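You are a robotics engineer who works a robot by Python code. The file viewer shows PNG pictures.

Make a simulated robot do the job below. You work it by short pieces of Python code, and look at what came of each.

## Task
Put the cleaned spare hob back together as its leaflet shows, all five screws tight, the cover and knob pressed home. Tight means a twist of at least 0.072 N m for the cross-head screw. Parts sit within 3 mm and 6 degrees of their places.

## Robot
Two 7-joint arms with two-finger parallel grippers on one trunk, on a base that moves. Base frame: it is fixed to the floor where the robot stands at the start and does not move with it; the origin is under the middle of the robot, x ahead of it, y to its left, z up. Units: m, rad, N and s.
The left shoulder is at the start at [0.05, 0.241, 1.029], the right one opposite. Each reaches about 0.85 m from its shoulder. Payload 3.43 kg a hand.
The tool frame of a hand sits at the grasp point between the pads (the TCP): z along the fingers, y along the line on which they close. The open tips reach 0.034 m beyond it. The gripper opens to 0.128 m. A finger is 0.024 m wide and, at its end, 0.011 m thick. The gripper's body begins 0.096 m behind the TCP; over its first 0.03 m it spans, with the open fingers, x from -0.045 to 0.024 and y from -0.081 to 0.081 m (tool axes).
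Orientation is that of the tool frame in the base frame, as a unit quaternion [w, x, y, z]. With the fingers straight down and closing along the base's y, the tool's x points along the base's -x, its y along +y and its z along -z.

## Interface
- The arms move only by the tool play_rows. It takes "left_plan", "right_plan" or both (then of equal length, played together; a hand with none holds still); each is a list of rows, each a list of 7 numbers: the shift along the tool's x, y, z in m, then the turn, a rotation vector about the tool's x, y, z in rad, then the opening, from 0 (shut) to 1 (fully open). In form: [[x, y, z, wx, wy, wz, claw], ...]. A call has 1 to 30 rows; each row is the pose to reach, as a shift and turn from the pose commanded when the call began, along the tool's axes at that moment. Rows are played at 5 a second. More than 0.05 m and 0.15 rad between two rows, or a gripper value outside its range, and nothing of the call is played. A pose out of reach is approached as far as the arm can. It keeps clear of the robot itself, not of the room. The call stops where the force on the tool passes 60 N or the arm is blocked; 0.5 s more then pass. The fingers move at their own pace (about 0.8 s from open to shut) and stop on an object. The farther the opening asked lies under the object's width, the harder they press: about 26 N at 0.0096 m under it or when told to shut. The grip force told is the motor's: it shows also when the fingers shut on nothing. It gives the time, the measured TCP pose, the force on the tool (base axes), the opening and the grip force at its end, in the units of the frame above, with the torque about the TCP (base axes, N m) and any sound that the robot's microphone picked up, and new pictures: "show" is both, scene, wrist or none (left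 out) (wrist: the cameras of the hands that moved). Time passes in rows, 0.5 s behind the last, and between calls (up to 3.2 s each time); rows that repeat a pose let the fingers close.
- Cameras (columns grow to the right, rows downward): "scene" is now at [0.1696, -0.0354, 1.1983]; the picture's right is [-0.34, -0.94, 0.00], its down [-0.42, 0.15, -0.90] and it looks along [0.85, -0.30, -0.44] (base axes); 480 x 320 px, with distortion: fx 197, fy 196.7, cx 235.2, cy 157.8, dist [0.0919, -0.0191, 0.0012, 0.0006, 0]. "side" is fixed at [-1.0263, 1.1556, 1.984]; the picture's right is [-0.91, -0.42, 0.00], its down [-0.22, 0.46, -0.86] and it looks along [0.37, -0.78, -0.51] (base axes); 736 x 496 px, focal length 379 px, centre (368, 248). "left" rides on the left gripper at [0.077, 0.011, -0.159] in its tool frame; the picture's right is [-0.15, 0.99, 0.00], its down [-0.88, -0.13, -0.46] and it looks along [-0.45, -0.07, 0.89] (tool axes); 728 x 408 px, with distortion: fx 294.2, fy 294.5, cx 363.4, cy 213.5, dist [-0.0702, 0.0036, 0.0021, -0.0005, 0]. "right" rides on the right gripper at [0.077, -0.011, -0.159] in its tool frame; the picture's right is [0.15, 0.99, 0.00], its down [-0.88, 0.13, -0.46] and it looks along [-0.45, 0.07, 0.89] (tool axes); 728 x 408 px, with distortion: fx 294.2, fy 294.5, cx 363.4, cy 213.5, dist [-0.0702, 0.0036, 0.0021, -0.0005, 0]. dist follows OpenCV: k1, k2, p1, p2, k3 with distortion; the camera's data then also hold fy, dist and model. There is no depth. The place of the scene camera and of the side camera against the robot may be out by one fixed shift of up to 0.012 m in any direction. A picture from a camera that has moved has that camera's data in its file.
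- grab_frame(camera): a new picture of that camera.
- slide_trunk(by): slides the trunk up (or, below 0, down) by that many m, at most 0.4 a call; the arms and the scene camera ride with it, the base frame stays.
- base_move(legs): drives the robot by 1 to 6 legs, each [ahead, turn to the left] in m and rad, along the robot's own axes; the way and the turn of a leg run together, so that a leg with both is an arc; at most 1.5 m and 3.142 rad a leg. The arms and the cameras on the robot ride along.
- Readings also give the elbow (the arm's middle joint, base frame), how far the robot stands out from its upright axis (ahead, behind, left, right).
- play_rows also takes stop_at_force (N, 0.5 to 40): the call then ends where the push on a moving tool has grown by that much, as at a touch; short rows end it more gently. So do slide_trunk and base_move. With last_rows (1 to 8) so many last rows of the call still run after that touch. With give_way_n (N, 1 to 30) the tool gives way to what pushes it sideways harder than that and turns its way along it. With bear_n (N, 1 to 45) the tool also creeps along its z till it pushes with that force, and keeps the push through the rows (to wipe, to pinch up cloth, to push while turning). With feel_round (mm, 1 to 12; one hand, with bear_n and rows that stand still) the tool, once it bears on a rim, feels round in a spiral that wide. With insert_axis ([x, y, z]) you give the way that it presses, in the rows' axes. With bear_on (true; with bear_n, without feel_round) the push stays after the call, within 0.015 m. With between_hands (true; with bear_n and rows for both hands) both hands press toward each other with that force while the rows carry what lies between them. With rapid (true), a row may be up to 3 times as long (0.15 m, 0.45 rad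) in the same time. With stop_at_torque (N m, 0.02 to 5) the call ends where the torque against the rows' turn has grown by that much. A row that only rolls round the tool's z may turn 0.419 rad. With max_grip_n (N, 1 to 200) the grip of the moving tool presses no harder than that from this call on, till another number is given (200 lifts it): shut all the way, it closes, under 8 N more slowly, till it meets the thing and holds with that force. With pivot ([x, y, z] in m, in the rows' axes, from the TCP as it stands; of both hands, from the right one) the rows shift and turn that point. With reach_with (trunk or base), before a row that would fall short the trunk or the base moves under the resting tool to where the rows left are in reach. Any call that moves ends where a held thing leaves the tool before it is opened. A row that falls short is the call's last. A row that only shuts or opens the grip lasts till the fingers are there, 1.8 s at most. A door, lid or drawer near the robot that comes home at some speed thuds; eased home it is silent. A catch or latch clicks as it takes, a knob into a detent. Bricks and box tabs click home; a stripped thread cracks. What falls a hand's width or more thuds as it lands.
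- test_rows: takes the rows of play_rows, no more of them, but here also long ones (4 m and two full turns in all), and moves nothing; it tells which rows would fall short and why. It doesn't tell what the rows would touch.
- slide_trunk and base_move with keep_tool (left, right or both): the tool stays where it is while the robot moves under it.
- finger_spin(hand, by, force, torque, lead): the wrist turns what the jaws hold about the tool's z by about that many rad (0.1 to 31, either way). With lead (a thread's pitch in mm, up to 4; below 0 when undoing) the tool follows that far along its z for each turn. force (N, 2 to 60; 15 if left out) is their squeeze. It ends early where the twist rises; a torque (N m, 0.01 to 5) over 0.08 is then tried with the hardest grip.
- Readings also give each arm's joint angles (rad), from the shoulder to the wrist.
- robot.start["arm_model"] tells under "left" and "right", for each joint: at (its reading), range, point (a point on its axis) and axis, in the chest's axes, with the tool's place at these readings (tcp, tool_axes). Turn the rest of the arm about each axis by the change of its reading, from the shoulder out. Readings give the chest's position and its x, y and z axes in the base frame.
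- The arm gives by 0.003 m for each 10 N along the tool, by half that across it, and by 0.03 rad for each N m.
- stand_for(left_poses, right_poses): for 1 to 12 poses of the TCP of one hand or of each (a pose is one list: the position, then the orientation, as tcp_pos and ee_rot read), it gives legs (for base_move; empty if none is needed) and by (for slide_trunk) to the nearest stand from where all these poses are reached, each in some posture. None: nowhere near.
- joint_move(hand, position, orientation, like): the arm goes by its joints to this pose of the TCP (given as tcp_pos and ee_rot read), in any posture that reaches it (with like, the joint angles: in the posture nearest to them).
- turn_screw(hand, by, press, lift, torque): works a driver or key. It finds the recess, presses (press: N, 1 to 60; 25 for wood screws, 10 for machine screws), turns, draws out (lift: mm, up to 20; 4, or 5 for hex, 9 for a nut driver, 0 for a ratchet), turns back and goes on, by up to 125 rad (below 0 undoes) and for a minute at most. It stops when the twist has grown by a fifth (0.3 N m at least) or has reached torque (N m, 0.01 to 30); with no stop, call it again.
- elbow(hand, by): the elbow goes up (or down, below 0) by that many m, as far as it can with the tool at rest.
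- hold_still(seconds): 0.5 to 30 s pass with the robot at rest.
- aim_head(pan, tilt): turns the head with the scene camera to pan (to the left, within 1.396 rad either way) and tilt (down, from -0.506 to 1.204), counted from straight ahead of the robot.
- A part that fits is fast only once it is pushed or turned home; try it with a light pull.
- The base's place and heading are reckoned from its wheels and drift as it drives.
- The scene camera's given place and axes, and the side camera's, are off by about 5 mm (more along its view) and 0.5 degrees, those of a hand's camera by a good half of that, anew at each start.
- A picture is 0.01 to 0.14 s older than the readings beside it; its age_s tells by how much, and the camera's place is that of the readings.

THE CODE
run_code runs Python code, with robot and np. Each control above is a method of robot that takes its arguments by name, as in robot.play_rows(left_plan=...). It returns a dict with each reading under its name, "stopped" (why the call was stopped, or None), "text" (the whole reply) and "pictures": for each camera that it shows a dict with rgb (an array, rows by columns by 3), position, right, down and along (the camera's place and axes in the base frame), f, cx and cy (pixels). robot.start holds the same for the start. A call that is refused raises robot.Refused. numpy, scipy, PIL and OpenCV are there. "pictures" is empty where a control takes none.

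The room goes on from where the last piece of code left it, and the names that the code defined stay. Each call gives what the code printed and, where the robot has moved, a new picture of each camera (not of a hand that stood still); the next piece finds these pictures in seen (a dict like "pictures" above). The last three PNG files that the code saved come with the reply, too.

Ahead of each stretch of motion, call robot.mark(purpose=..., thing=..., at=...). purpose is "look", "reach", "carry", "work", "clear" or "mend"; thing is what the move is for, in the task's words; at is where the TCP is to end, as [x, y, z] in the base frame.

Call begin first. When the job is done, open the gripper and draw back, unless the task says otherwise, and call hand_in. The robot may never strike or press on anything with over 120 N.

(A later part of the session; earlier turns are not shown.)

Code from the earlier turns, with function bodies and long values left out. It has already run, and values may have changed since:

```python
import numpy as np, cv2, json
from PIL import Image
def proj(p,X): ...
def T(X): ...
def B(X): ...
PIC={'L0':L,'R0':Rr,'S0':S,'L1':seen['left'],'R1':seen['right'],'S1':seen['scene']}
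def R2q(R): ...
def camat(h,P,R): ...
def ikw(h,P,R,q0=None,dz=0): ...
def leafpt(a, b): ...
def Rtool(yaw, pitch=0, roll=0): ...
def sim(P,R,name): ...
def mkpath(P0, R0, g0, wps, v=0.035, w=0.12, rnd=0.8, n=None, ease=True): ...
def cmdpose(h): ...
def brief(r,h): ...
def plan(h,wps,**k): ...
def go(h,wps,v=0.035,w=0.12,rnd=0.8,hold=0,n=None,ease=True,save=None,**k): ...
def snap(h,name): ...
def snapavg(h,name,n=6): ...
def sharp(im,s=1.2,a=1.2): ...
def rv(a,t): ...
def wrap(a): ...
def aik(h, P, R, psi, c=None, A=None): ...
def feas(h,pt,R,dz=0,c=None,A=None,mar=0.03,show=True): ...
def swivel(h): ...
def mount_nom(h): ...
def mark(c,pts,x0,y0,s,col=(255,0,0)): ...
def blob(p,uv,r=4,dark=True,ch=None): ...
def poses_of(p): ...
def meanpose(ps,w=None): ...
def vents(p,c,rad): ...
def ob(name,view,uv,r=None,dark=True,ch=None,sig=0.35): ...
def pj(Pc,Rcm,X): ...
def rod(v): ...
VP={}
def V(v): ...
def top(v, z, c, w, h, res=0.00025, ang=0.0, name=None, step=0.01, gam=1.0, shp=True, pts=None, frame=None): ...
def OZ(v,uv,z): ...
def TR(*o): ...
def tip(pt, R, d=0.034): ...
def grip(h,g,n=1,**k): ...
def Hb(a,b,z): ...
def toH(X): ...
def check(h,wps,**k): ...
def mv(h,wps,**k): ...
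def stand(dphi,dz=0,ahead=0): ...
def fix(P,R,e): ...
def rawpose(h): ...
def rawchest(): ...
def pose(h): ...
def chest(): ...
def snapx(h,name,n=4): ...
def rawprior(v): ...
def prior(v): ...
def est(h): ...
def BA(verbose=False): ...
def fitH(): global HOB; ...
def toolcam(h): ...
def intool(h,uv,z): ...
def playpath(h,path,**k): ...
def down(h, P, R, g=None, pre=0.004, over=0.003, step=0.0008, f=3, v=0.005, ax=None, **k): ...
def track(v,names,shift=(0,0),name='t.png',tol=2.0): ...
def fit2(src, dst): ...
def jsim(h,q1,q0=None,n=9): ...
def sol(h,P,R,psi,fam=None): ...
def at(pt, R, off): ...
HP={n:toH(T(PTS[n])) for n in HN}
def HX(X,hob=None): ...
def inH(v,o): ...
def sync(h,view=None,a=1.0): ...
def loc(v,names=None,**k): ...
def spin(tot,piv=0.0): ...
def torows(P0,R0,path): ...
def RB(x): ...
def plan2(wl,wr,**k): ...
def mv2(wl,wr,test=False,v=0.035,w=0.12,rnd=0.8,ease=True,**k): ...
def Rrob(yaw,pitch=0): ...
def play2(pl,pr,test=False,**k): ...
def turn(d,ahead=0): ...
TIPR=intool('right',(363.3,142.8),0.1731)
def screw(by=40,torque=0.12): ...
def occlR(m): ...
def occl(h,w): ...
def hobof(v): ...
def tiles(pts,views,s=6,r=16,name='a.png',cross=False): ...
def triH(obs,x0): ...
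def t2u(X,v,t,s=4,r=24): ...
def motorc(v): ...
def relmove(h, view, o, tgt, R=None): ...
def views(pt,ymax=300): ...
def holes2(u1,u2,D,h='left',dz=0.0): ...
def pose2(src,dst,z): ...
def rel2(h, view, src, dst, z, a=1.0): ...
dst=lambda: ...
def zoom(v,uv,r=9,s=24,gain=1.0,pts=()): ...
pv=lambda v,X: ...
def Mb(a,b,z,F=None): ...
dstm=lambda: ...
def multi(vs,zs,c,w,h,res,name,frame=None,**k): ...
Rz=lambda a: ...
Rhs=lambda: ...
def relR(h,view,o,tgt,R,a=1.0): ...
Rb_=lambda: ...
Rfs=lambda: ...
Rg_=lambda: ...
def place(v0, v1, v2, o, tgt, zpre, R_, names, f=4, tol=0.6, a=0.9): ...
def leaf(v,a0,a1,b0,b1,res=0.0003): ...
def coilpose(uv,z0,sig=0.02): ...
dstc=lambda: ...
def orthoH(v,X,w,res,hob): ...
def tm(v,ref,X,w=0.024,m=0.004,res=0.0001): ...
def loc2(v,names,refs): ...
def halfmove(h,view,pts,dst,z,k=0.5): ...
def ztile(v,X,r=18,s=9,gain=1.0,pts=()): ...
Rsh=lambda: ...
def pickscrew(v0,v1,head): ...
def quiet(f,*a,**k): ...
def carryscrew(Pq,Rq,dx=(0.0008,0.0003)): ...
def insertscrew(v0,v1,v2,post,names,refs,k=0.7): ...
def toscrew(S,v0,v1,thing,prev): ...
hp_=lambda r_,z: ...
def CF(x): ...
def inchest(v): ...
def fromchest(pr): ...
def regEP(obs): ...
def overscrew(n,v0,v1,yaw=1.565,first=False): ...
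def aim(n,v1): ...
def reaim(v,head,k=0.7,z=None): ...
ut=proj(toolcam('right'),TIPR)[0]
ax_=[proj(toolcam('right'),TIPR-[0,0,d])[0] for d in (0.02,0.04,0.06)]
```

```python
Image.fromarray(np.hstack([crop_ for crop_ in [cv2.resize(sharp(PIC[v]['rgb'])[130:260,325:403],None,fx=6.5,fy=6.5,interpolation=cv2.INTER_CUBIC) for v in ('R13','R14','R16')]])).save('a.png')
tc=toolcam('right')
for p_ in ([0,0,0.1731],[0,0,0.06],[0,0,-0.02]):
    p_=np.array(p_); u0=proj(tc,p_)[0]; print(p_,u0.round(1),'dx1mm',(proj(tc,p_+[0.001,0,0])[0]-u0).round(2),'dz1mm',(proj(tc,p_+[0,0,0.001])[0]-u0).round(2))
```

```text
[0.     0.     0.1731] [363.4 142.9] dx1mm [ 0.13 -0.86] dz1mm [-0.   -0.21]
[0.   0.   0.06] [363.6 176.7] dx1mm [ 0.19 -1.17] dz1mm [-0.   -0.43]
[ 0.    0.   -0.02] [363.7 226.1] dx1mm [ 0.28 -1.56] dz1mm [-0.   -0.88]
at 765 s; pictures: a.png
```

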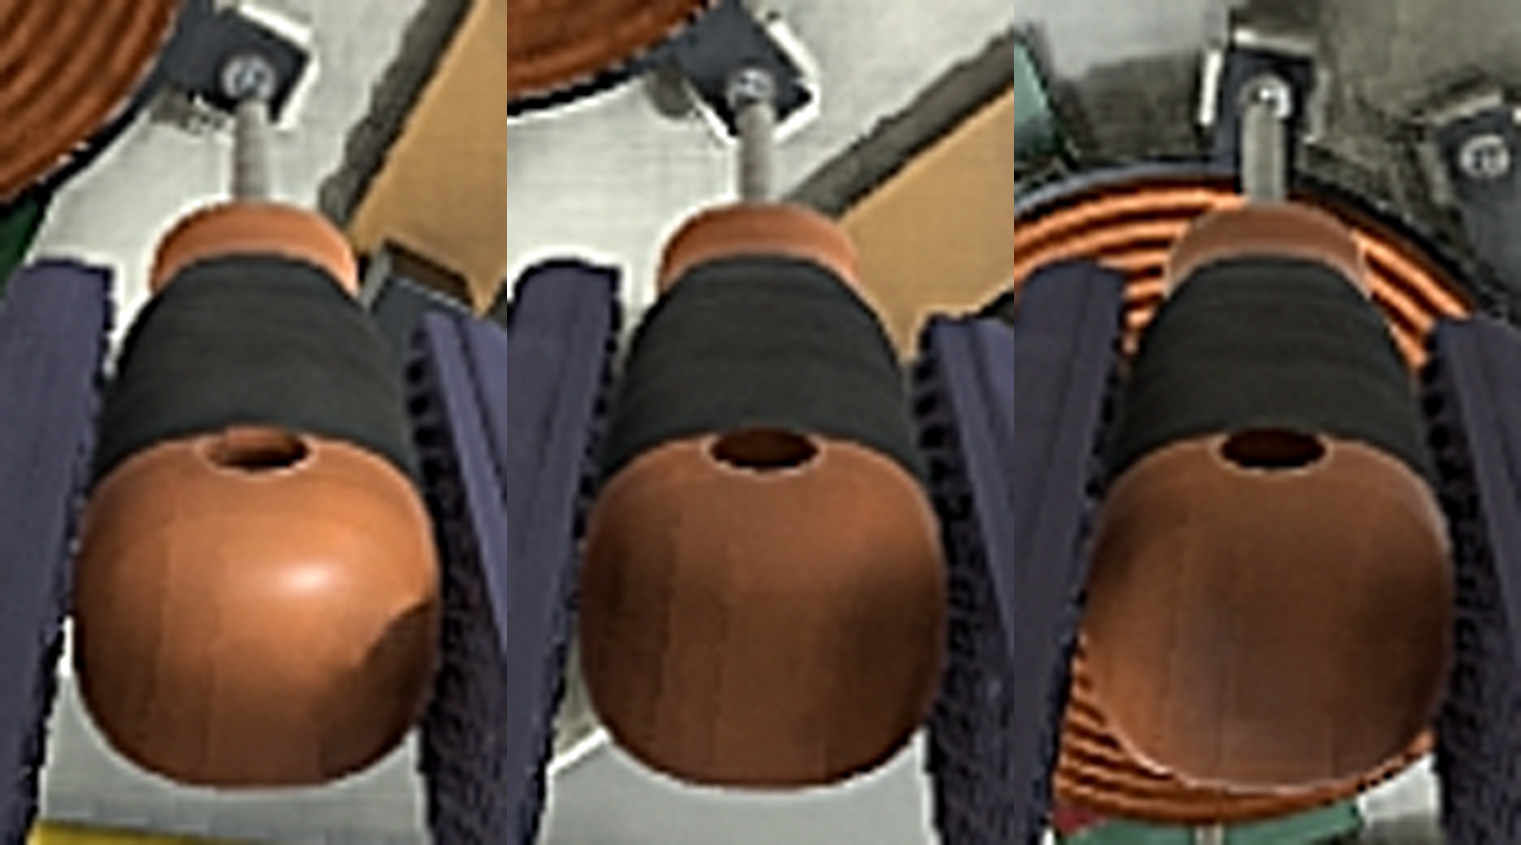

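```python
import inspect
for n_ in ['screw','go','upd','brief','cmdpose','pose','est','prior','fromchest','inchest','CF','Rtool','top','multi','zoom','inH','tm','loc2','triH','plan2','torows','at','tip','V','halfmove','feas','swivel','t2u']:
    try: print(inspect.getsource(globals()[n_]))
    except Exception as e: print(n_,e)
aim('hL','R16')
```

```text
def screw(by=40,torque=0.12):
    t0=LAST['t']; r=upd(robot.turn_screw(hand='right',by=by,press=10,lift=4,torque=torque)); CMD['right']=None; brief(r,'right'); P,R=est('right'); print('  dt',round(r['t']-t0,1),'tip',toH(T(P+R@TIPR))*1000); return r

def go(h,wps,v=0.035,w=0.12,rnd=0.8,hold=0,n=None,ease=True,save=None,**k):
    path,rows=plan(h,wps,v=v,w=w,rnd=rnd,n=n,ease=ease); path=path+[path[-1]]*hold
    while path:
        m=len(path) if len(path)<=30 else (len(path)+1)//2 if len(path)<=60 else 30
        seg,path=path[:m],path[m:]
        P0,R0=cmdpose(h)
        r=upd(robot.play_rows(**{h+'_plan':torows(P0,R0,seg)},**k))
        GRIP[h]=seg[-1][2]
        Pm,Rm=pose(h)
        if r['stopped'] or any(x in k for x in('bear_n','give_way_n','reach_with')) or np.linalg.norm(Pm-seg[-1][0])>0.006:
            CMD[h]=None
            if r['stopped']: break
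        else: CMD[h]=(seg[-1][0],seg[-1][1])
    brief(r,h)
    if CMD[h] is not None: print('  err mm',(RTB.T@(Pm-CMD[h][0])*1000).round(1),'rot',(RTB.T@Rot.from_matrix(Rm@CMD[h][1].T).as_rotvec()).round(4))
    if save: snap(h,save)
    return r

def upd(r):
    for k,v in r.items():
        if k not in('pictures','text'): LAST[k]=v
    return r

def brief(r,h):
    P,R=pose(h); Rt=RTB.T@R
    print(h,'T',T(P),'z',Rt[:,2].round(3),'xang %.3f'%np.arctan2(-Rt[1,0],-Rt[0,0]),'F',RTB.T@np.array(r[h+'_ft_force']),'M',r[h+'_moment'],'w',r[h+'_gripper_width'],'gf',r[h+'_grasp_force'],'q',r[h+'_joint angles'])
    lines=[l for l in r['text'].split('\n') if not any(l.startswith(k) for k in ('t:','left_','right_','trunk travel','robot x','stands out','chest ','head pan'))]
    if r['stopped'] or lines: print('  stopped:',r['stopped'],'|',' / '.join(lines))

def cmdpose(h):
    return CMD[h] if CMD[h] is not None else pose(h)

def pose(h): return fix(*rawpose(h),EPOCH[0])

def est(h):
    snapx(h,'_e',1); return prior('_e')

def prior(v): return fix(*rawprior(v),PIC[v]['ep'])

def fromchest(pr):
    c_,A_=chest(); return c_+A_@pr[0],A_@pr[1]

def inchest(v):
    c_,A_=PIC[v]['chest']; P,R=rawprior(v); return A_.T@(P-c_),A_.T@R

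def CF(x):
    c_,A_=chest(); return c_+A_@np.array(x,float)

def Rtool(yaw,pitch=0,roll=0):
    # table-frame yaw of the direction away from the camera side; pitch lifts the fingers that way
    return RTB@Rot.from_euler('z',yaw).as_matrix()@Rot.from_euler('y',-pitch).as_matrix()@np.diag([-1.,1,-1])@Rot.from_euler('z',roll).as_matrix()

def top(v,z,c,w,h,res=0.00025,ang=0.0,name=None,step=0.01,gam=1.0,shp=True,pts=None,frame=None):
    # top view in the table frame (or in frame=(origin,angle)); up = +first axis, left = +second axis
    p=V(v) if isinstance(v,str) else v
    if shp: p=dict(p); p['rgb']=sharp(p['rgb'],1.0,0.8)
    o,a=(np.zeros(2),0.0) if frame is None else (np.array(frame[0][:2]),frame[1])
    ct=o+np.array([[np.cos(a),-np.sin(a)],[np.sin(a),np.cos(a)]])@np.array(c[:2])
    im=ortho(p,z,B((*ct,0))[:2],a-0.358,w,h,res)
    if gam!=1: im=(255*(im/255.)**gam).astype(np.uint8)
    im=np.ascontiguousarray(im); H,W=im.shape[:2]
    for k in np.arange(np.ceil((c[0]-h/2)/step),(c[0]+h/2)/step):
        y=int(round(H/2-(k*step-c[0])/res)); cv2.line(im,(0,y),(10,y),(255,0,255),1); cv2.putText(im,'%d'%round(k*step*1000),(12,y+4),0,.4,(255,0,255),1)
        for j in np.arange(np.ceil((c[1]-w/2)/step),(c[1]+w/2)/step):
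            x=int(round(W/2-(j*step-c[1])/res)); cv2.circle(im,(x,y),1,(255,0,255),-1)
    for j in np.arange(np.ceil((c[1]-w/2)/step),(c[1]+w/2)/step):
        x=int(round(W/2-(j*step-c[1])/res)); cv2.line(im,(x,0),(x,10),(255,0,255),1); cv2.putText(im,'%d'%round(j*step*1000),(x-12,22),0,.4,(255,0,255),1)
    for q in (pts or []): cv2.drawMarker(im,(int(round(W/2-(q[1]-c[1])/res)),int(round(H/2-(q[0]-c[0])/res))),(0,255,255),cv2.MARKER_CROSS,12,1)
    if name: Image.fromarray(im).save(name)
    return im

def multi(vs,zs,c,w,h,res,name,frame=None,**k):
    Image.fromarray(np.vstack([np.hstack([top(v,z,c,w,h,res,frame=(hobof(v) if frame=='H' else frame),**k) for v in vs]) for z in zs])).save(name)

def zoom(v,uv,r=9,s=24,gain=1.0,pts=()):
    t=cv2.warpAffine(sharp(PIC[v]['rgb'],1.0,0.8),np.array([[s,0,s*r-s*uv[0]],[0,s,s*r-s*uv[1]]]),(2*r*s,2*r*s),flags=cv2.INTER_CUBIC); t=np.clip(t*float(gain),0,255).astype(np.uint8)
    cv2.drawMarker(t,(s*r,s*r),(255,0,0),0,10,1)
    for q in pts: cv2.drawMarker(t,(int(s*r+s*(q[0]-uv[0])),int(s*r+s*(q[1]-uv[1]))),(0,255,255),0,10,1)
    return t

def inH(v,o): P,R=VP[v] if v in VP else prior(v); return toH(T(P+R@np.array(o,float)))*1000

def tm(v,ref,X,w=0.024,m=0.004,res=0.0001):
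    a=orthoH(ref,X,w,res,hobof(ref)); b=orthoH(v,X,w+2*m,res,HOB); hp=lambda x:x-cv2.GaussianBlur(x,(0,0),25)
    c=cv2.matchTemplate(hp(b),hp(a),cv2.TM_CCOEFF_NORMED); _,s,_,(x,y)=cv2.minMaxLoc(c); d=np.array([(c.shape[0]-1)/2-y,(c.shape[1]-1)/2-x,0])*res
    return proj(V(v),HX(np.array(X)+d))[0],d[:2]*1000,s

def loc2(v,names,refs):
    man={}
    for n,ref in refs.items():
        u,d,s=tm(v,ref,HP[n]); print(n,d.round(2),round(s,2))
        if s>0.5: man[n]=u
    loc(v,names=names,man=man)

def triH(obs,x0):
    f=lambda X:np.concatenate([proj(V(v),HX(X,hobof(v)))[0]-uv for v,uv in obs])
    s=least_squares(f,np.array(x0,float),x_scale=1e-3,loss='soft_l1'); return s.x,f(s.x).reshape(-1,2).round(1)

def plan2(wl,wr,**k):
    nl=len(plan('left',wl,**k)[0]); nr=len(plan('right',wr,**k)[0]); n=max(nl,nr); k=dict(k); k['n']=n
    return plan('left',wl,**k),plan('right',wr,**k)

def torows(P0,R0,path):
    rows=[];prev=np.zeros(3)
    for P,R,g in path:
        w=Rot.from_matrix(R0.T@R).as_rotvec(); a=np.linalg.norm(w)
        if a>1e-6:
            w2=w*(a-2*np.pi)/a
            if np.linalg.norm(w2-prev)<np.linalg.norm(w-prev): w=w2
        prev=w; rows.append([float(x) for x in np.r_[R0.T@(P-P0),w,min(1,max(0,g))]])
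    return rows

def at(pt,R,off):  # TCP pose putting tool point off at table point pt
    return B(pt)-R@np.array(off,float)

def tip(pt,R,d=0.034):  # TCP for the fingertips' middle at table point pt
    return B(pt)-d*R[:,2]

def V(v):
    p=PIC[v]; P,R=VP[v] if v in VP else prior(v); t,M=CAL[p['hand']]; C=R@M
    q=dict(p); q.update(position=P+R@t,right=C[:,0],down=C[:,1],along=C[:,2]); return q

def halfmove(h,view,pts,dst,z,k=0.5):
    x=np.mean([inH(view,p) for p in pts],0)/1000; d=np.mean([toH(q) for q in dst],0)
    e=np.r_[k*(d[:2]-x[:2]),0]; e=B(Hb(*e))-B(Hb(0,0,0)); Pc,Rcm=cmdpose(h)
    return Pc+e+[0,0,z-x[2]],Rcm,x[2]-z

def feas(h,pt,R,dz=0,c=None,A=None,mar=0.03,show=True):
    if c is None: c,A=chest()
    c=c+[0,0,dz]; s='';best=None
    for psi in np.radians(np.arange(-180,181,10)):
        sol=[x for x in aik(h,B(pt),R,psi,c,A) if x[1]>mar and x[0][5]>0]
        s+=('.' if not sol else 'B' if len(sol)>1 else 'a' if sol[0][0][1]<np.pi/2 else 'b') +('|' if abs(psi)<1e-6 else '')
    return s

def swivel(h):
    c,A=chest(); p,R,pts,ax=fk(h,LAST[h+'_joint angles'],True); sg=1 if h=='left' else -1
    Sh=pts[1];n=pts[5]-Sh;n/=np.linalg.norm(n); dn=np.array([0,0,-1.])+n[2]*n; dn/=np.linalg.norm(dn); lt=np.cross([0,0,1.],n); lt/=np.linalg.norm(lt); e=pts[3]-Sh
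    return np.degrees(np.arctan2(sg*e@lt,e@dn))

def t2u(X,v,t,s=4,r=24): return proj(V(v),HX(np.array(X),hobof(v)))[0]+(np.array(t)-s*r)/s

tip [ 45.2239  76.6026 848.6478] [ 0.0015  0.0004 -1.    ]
at 765 s; pictures: a.png
```

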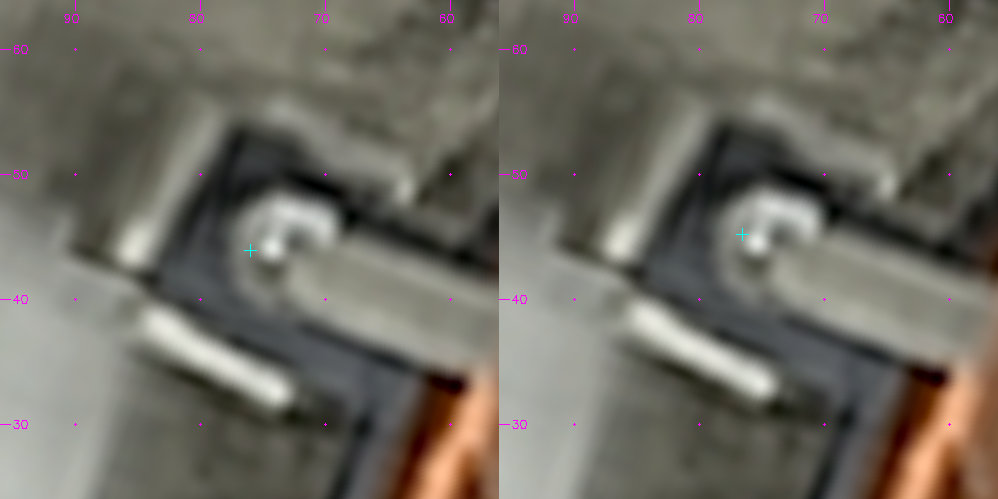

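```python
robot.mark(purpose='reach',thing='coil screw',at=pose('right')[0].tolist())
reaim('R16',(0.0443,0.0735))
aim('hL','R17')
```

```text
right T [ 0.8319 -0.1417  1.0222] z [ 0.002  0.001 -1.   ] xang -2.409 F [ 0.562   0.2102 -2.3   ] M [-0.04, -0.03, -0.02] w 0.0323 gf 25.1 q [1.445, 0.635, -1.255, 1.185, -1.758, 1.752, -0.017]
  stopped: None | right joints allow a turn about the tool's z of: [2.967, -2.967]
tip [ 43.5279  75.1014 847.8965] [ 0.0015  0.001  -1.    ]
at 766 s; pictures: scene, side, a.png
```

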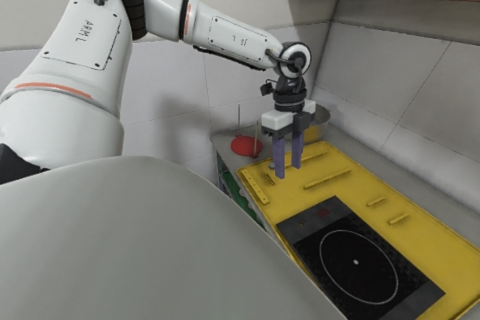

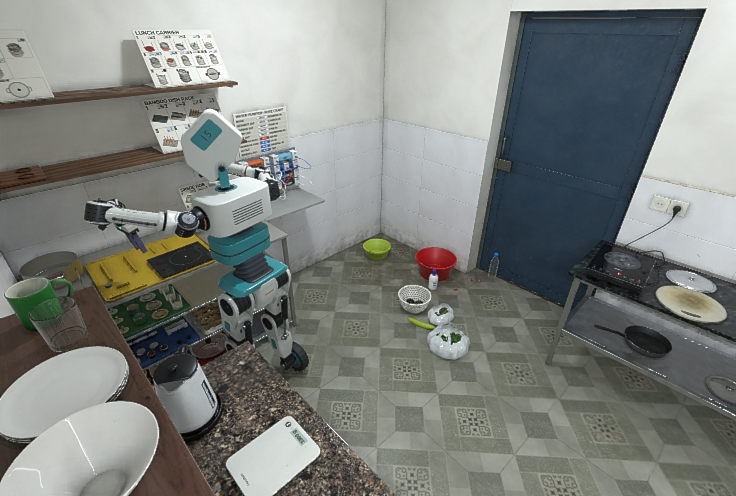

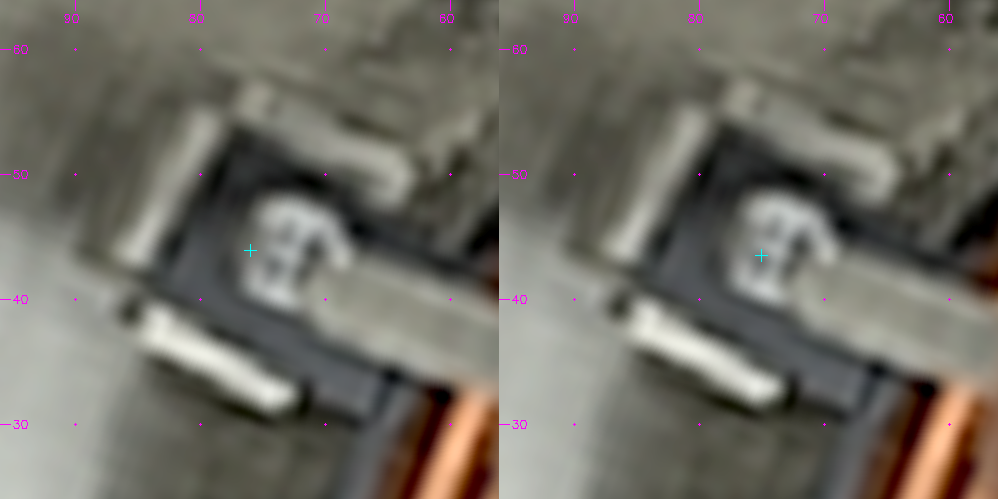

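```python
names=[n for n in PIC if n.startswith('R')]
print(names)
ims=[]
for v in names[-10:]:
    P,R=VP[v] if v in VP else prior(v)
    uv=proj(V(v),P+R@TIPR)[0]
    print(v,uv.round(1),(toH(T(P+R@TIPR))*1000).round(1))
    t=zoom(v,[float(x) for x in uv],r=14,s=10,gain=1.1); cv2.putText(t,v,(5,20),0,.7,(255,255,0),2); ims.append(t)
Image.fromarray(np.vstack([np.hstack(ims[:5]),np.hstack(ims[5:])])).save('a.png')
```

```text
['R0', 'R1', 'R2', 'R3', 'R4', 'R5', 'R6', 'R7', 'R8', 'R9', 'R10', 'R11', 'R12', 'R13', 'R14', 'R15', 'R16', 'R17']
R8 [363.3 142.8] [ 81.5 -46.  830.2]
R9 [363.3 142.8] [ 82.9 -44.9 825.1]
R10 [363.3 142.8] [ 81.8  48.3 833.2]
R11 [363.3 142.8] [-33.1  -5.7 897.3]
R12 [363.3 142.8] [-35.4 -15.8 896.8]
R13 [363.3 142.8] [-88.9  -0.4 849.1]
R14 [363.3 142.8] [-88.2  -3.5 849.5]
R15 [363.3 142.8] [-87.3  -0.8 843.2]
R16 [363.3 142.8] [ 45.2  76.6 848.6]
R17 [363.3 142.8] [ 43.5  75.1 847.9]
at 766 s; pictures: a.png
```

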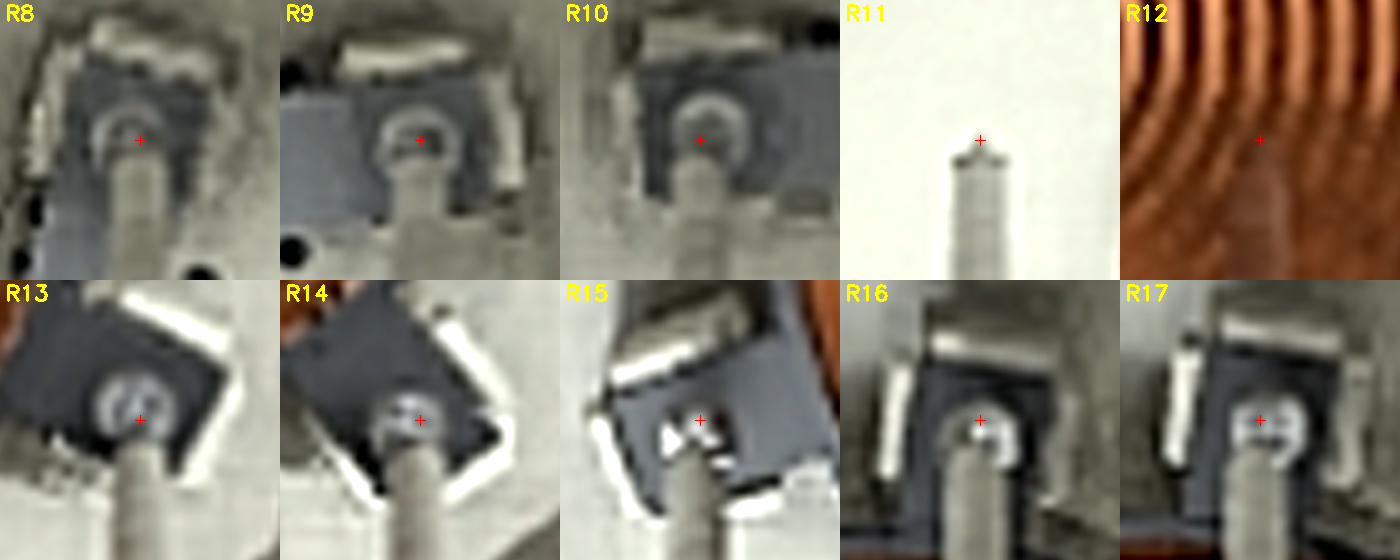

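```python
reaim('R17',(0.0445,0.0721),k=0.8,z=0.849)
aim('hL','R18')
v='R18'; P,R=prior(v); uv=proj(V(v),P+R@TIPR)[0]
Image.fromarray(np.hstack([zoom(x,[float(y) for y in uv],r=14,s=14,gain=1.1) for x in('R13','R17','R18')])).save('b.png')
```

```text
right T [ 0.8317 -0.1456  1.0219] z [ 0.001 -0.002 -1.   ] xang -2.411 F [-0.3039  0.5269 -0.4   ] M [-0.03, -0.02, -0.01] w 0.0323 gf 24.8 q [1.447, 0.641, -1.253, 1.183, -1.756, 1.754, -0.023]
  stopped: None | right joints allow a turn about the tool's z of: [2.967, -2.967]
tip [ 44.5255  72.1704 849.1021] [ 0.0011  0.001  -1.    ]
at 767 s; pictures: scene, right, side, a.png, b.png
```

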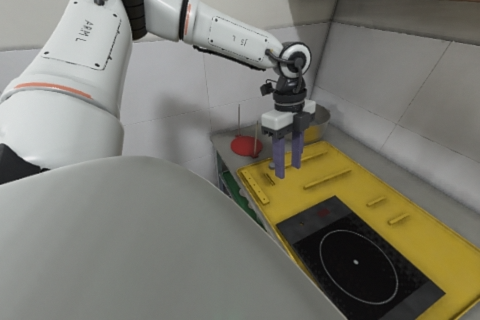

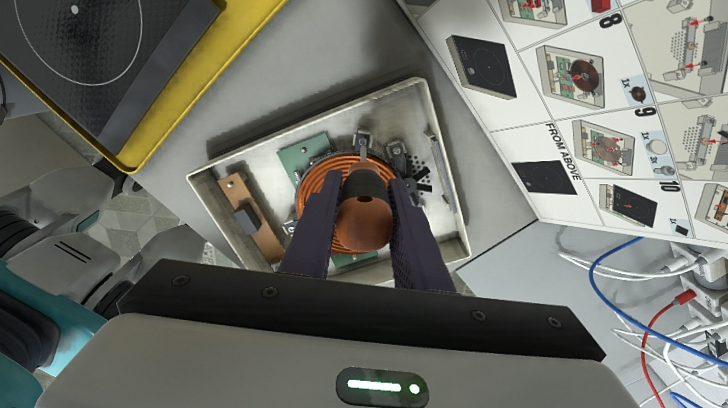

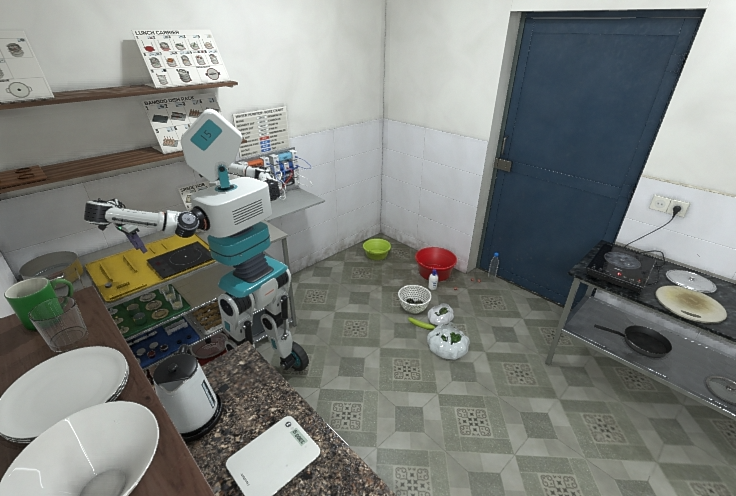

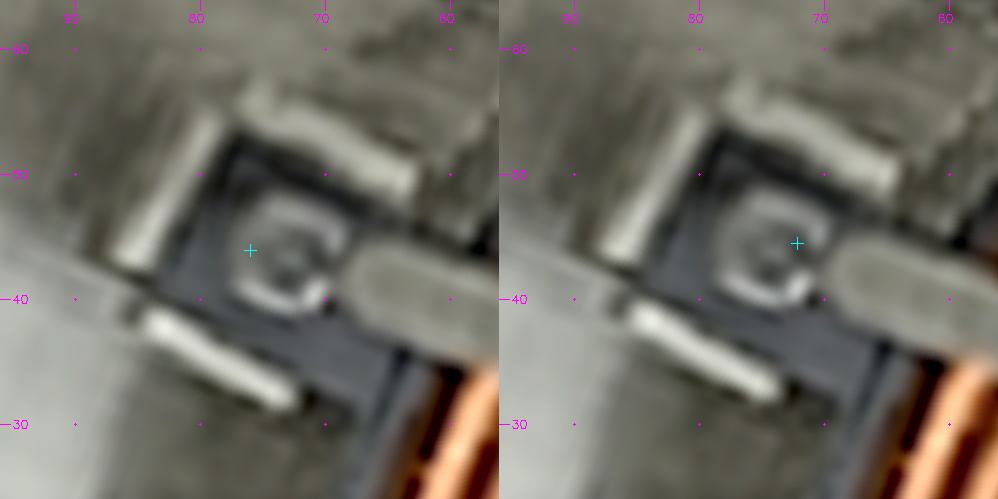

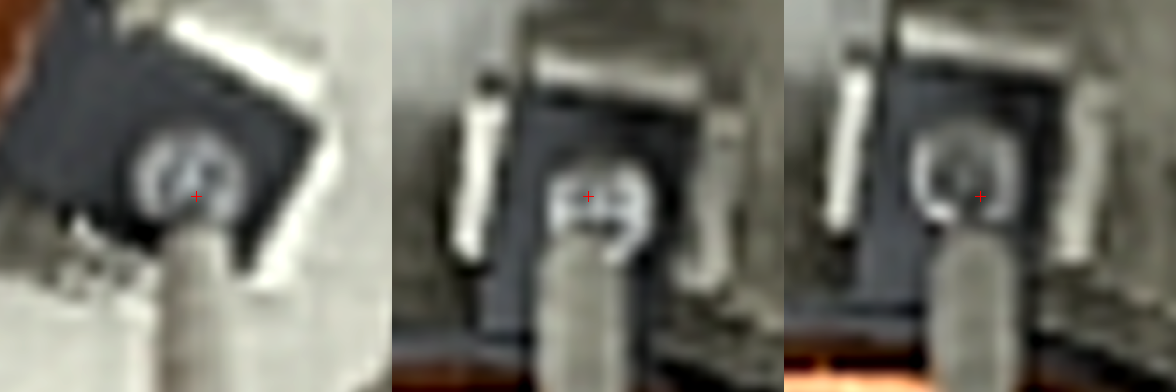

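```python
robot.mark(purpose='work',thing='coil screw',at=pose('right')[0].tolist())
r=screw()
aim('hL','R19')
v='R19'; P,R=prior(v); uv=proj(V(v),P+R@TIPR)[0]
Image.fromarray(np.hstack([zoom(x,[float(y) for y in uv],r=14,s=14,gain=1.1) for x in('R13','R18','R19')])).save('b.png')
```

```text
right T [ 0.8327 -0.1436  1.0216] z [-0.004 -0.012 -1.   ] xang 1.464 F [-0.1981  1.1003 -0.8   ] M [-0.01, 0.01, -0.03] w 0.0323 gf 24.8 q [1.386, 0.606, -1.131, 1.173, -1.854, 1.824, 2.375]
  stopped: None | turned: 5.637
  dt 60.6 tip [ 44.4835  70.5172 848.9639]
tip [ 44.4835  70.5172 848.9639] [-0.0043 -0.0121 -0.9999]
at 827 s; pictures: scene, right, left, side, a.png, b.png
```

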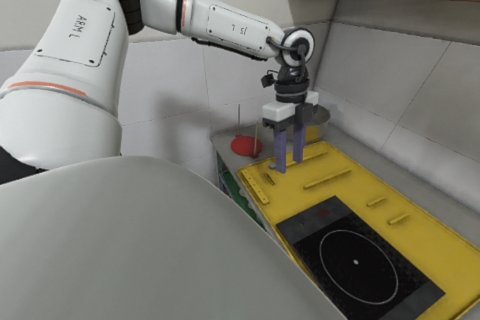

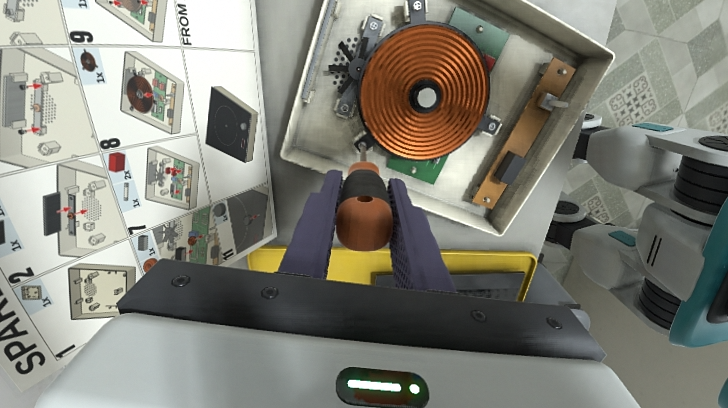

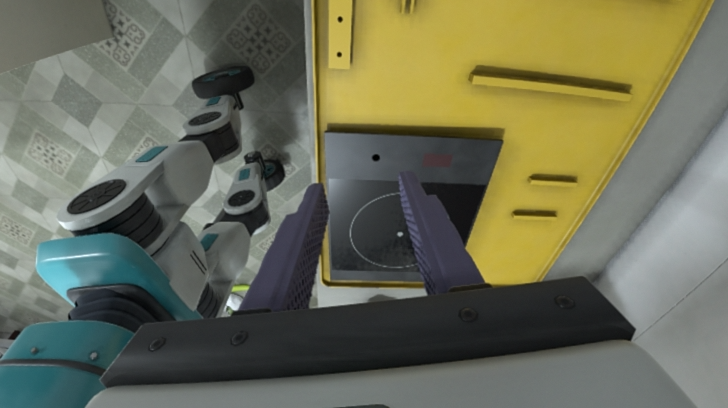

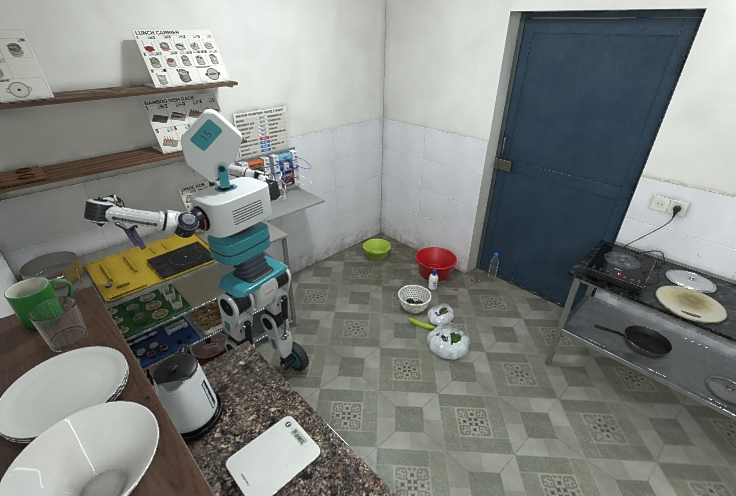

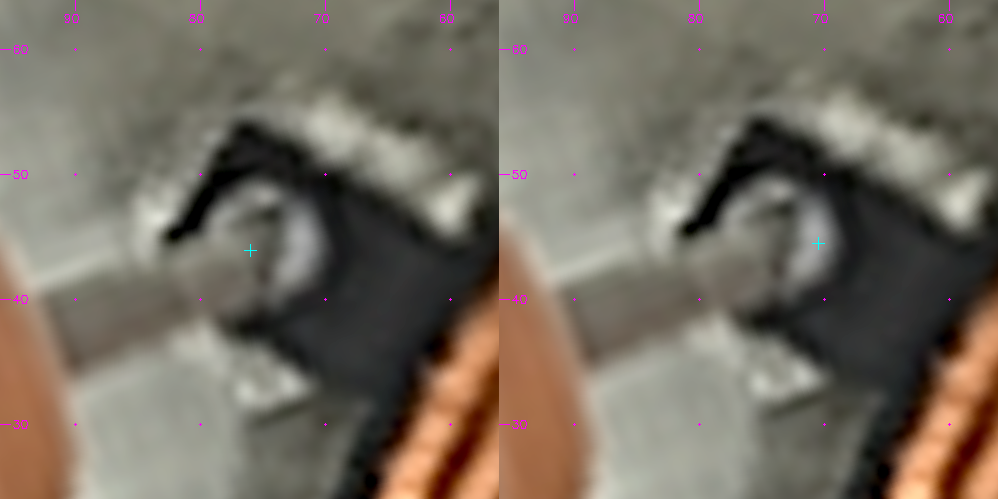

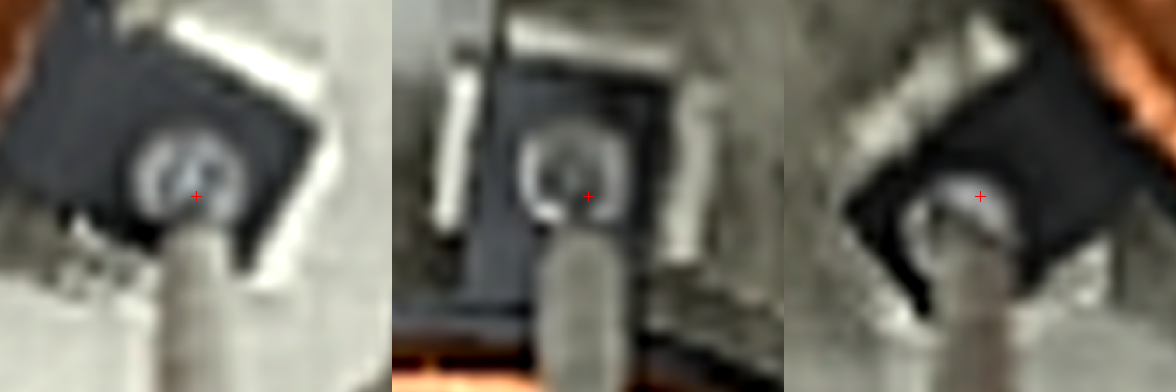

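```python
print(r['text'])
pts=[HP[k] for k in('hF','hL','hR','sen')]
multi(['R13','R18','R19'],[0.8435],(0,0),0.28,0.32,0.0006,'a.png',frame='H',pts=pts,step=0.05)
```

```text
t: 827.2
left_tcp_pos: [0.6988, 0.1639, 1.0411]
left_ee_rot: [0.067, 0.753, 0.649, -0.083]
left_ft_force: [-0.3, 0.0, -0.1]
left_moment: [-0.01, 0.01, 0.01]
left_gripper_width: 0.0513
left_grasp_force: 0.0
left_joint angles: [-0.806, 2.182, 0.67, 1.766, -1.002, 1.175, 2.082]
left_elbow: [0.479, 0.3904, 1.3503]
right_tcp_pos: [0.7266, -0.4316, 1.0216]
right_ee_rot: [-0.006, -0.523, 0.853, -0.002]
right_ft_force: [0.2, 1.1, -0.8]
right_moment: [-0.01, 0.01, -0.03]
right_gripper_width: 0.0323
right_grasp_force: 24.8
right_joint angles: [1.386, 0.606, -1.131, 1.173, -1.854, 1.824, 2.375]
right_elbow: [0.4457, -0.5056, 1.194]
trunk travel left (down, up): [-0.404, -0.002]
robot x, y, heading: [0.1992, -0.0581, -0.164]
stands out: [0.647, 0.28, 0.561, 0.474]
chest position: [0.2042, -0.0575, 1.2314]
chest axes: [[0.9863, -0.1648, -0.0001], [0.1648, 0.9863, 0.0], [0.0001, -0.0001, 1.0]]
head pan, tilt: [0.949, 0.723]
turned: 5.637
at 827 s; pictures: a.png
```

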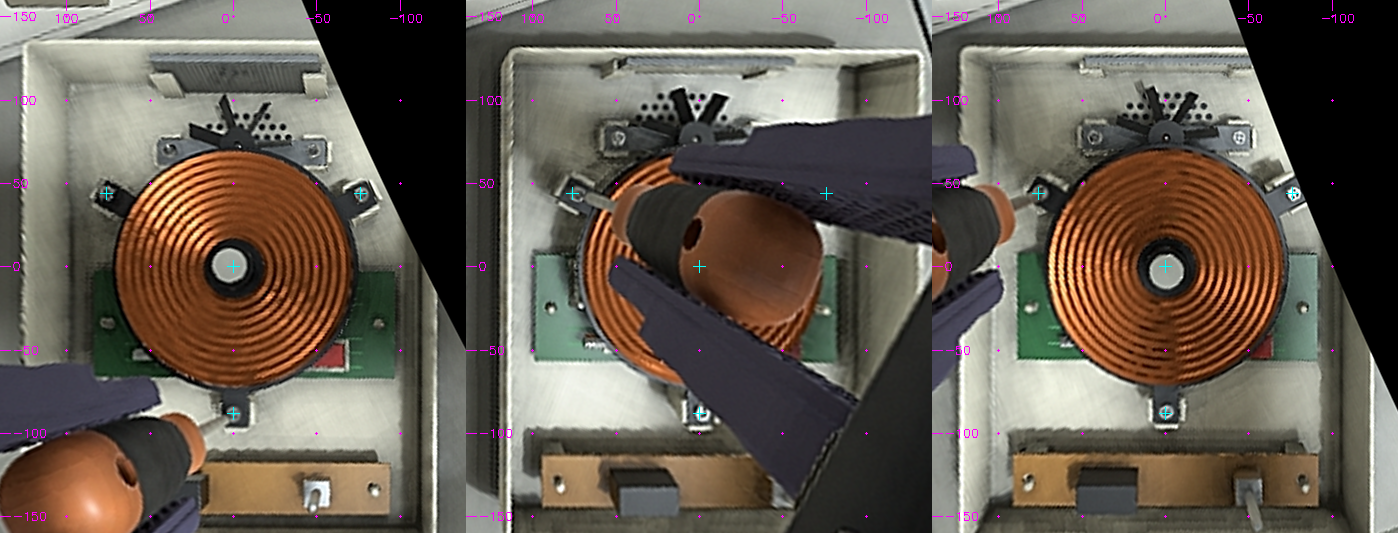

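```python
sync('right','R19')
robot.mark(purpose='work',thing='coil screw',at=pose('right')[0].tolist())
reaim('R19',(0.0447,0.0752),k=0.8,z=0.8488)
aim('hL','R20')
def cmp(vs):
    v=vs[-1]; P,R=prior(v); uv=proj(V(v),P+R@TIPR)[0]
    Image.fromarray(np.hstack([zoom(x,[float(y) for y in uv],r=14,s=14,gain=1.1) for x in vs])).save('b.png')
cmp(['R13','R19','R20'])
```

```text
right T [ 0.8337 -0.1389  1.0232] z [-0.004 -0.012 -1.   ] xang 1.464 F [ 0.3982  0.3625 -1.1   ] M [0.05, -0.01, -0.02] w 0.0323 gf 24.5 q [1.389, 0.595, -1.133, 1.159, -1.855, 1.824, 2.374]
  stopped: None | right joints allow a turn about the tool's z of: [0.698, -5.411]
tip [ 44.911   74.4898 849.7279] [-0.0057 -0.0123 -0.9999]
at 828 s; pictures: scene, side, a.png, b.png
```

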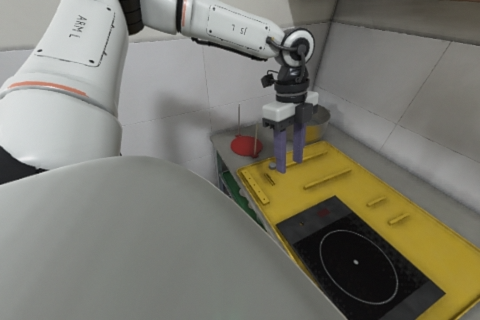

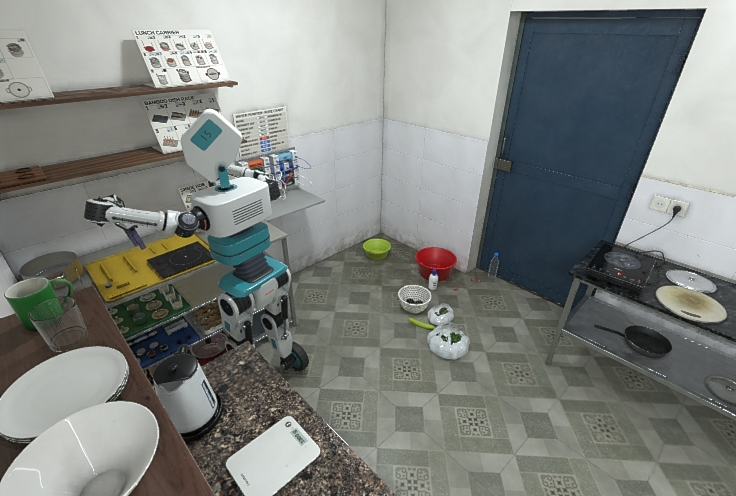

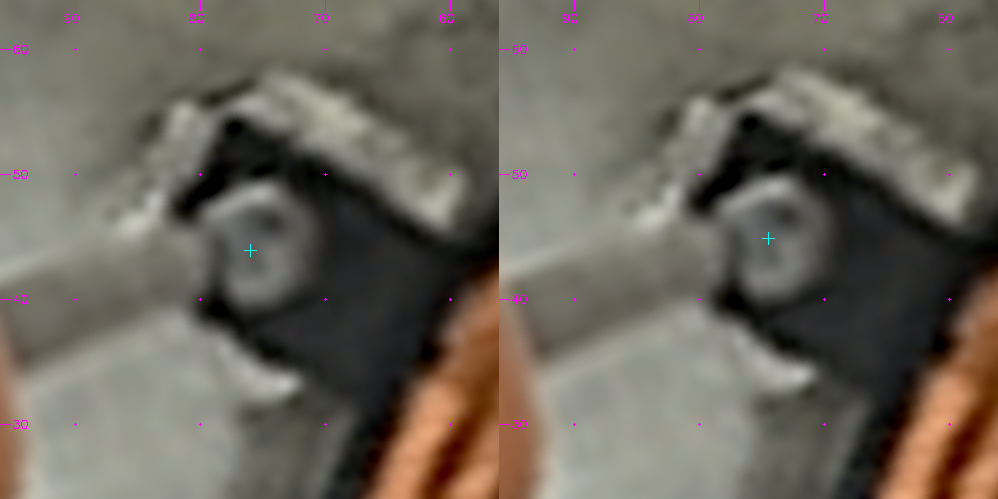

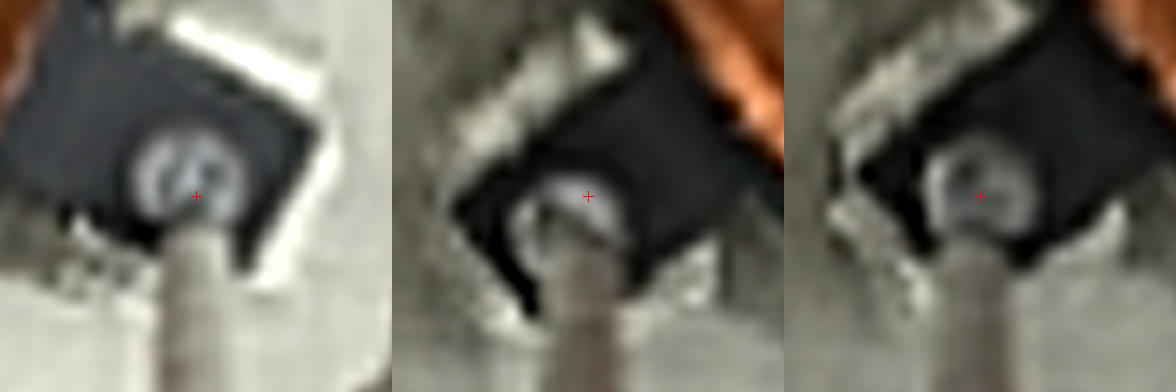

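```python
r=screw()
aim('hL','R21'); cmp(['R13','R20','R21'])
```

```text
right T [ 0.8362 -0.1371  1.019 ] z [-0.001 -0.017 -1.   ] xang 1.470 F [ 0.4441 -0.9016 -0.6   ] M [0.02, -0.05, 0.03] w 0.0324 gf 25.2 q [1.393, 0.583, -1.148, 1.143, -1.861, 1.81, 2.361]
  stopped: it turns freely and follows no thread | turned: 8.255 / stopped: it turns freely and follows no thread
  dt 38.5 tip [ 48.0536  76.8289 845.7071]
tip [ 48.0536  76.8289 845.7071] [-0.0003 -0.0183 -0.9998]
at 866 s; pictures: scene, right, left, side, a.png, b.png
```

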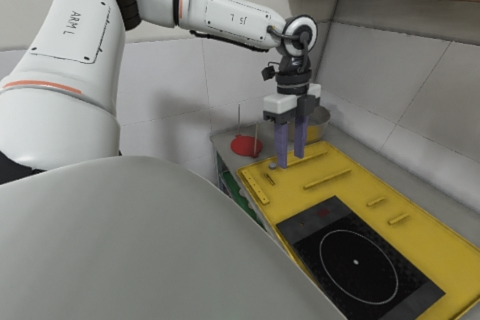

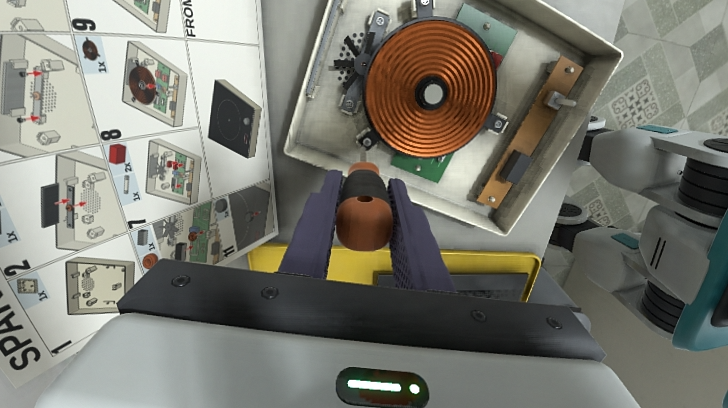

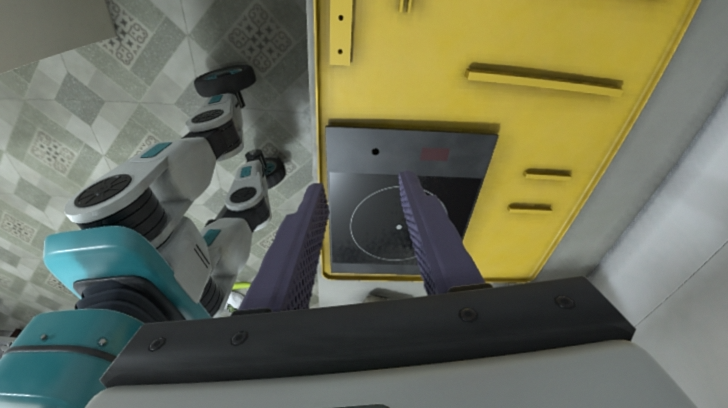

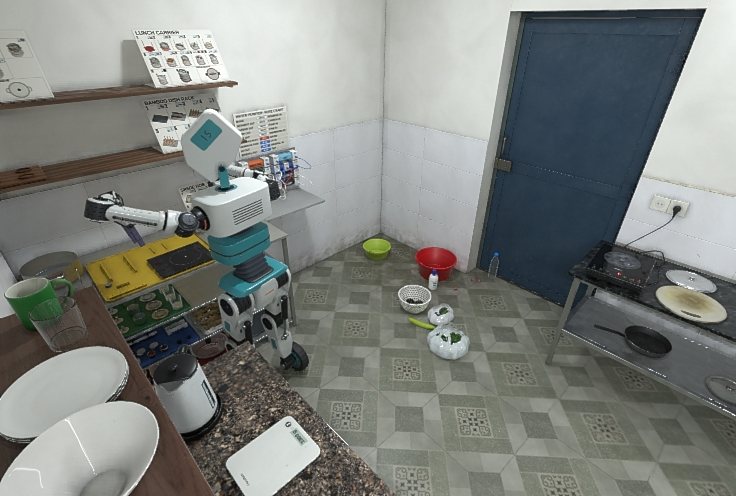

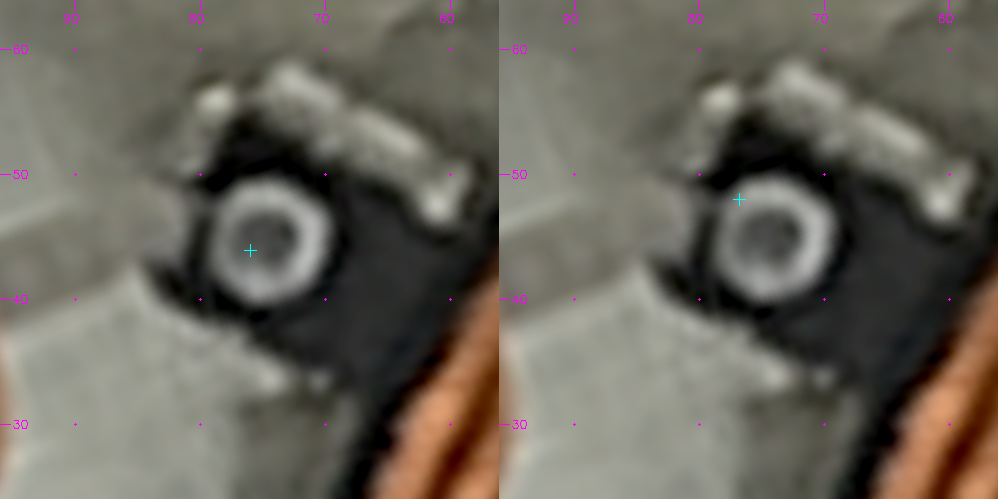

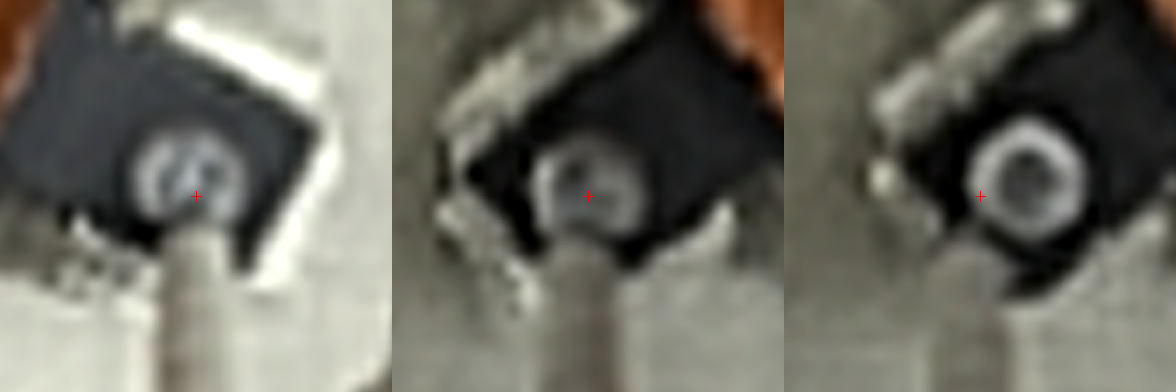

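```python
TIPR=np.array([-0.0001,-0.0007,0.1731])
sync('right','R21')
Pc,Rc_=cmdpose('right')
Rn=Rtool(1.47); Pn=at(Hb(0.0452,0.0747,0.8488),Rn,TIPR)
robot.mark(purpose='mend',thing='coil screw',at=Pn.tolist())
r=mv('right',[(Pn,Rn,0)],n=3)
aim('hL','R22'); cmp(['R13','R21','R22'])
```

```text
right T [ 0.8331 -0.1415  1.0223] z [ 0.    -0.003 -1.   ] xang 1.474 F [ 1.0646 -0.5626 -0.5   ] M [-0.01, 0.03, 0.01] w 0.0324 gf 25.1 q [1.384, 0.614, -1.134, 1.183, -1.845, 1.812, 2.368]
  stopped: None | right joints allow a turn about the tool's z of: [0.698, -5.236]
  err mm [0.4 0.6 0.4] rot [-0.0028 -0.0004  0.0041]
tip [ 45.4956  73.8531 848.6499] [ 0.0011 -0.0025 -1.    ]
at 867 s; pictures: scene, right, side, a.png, b.png
```

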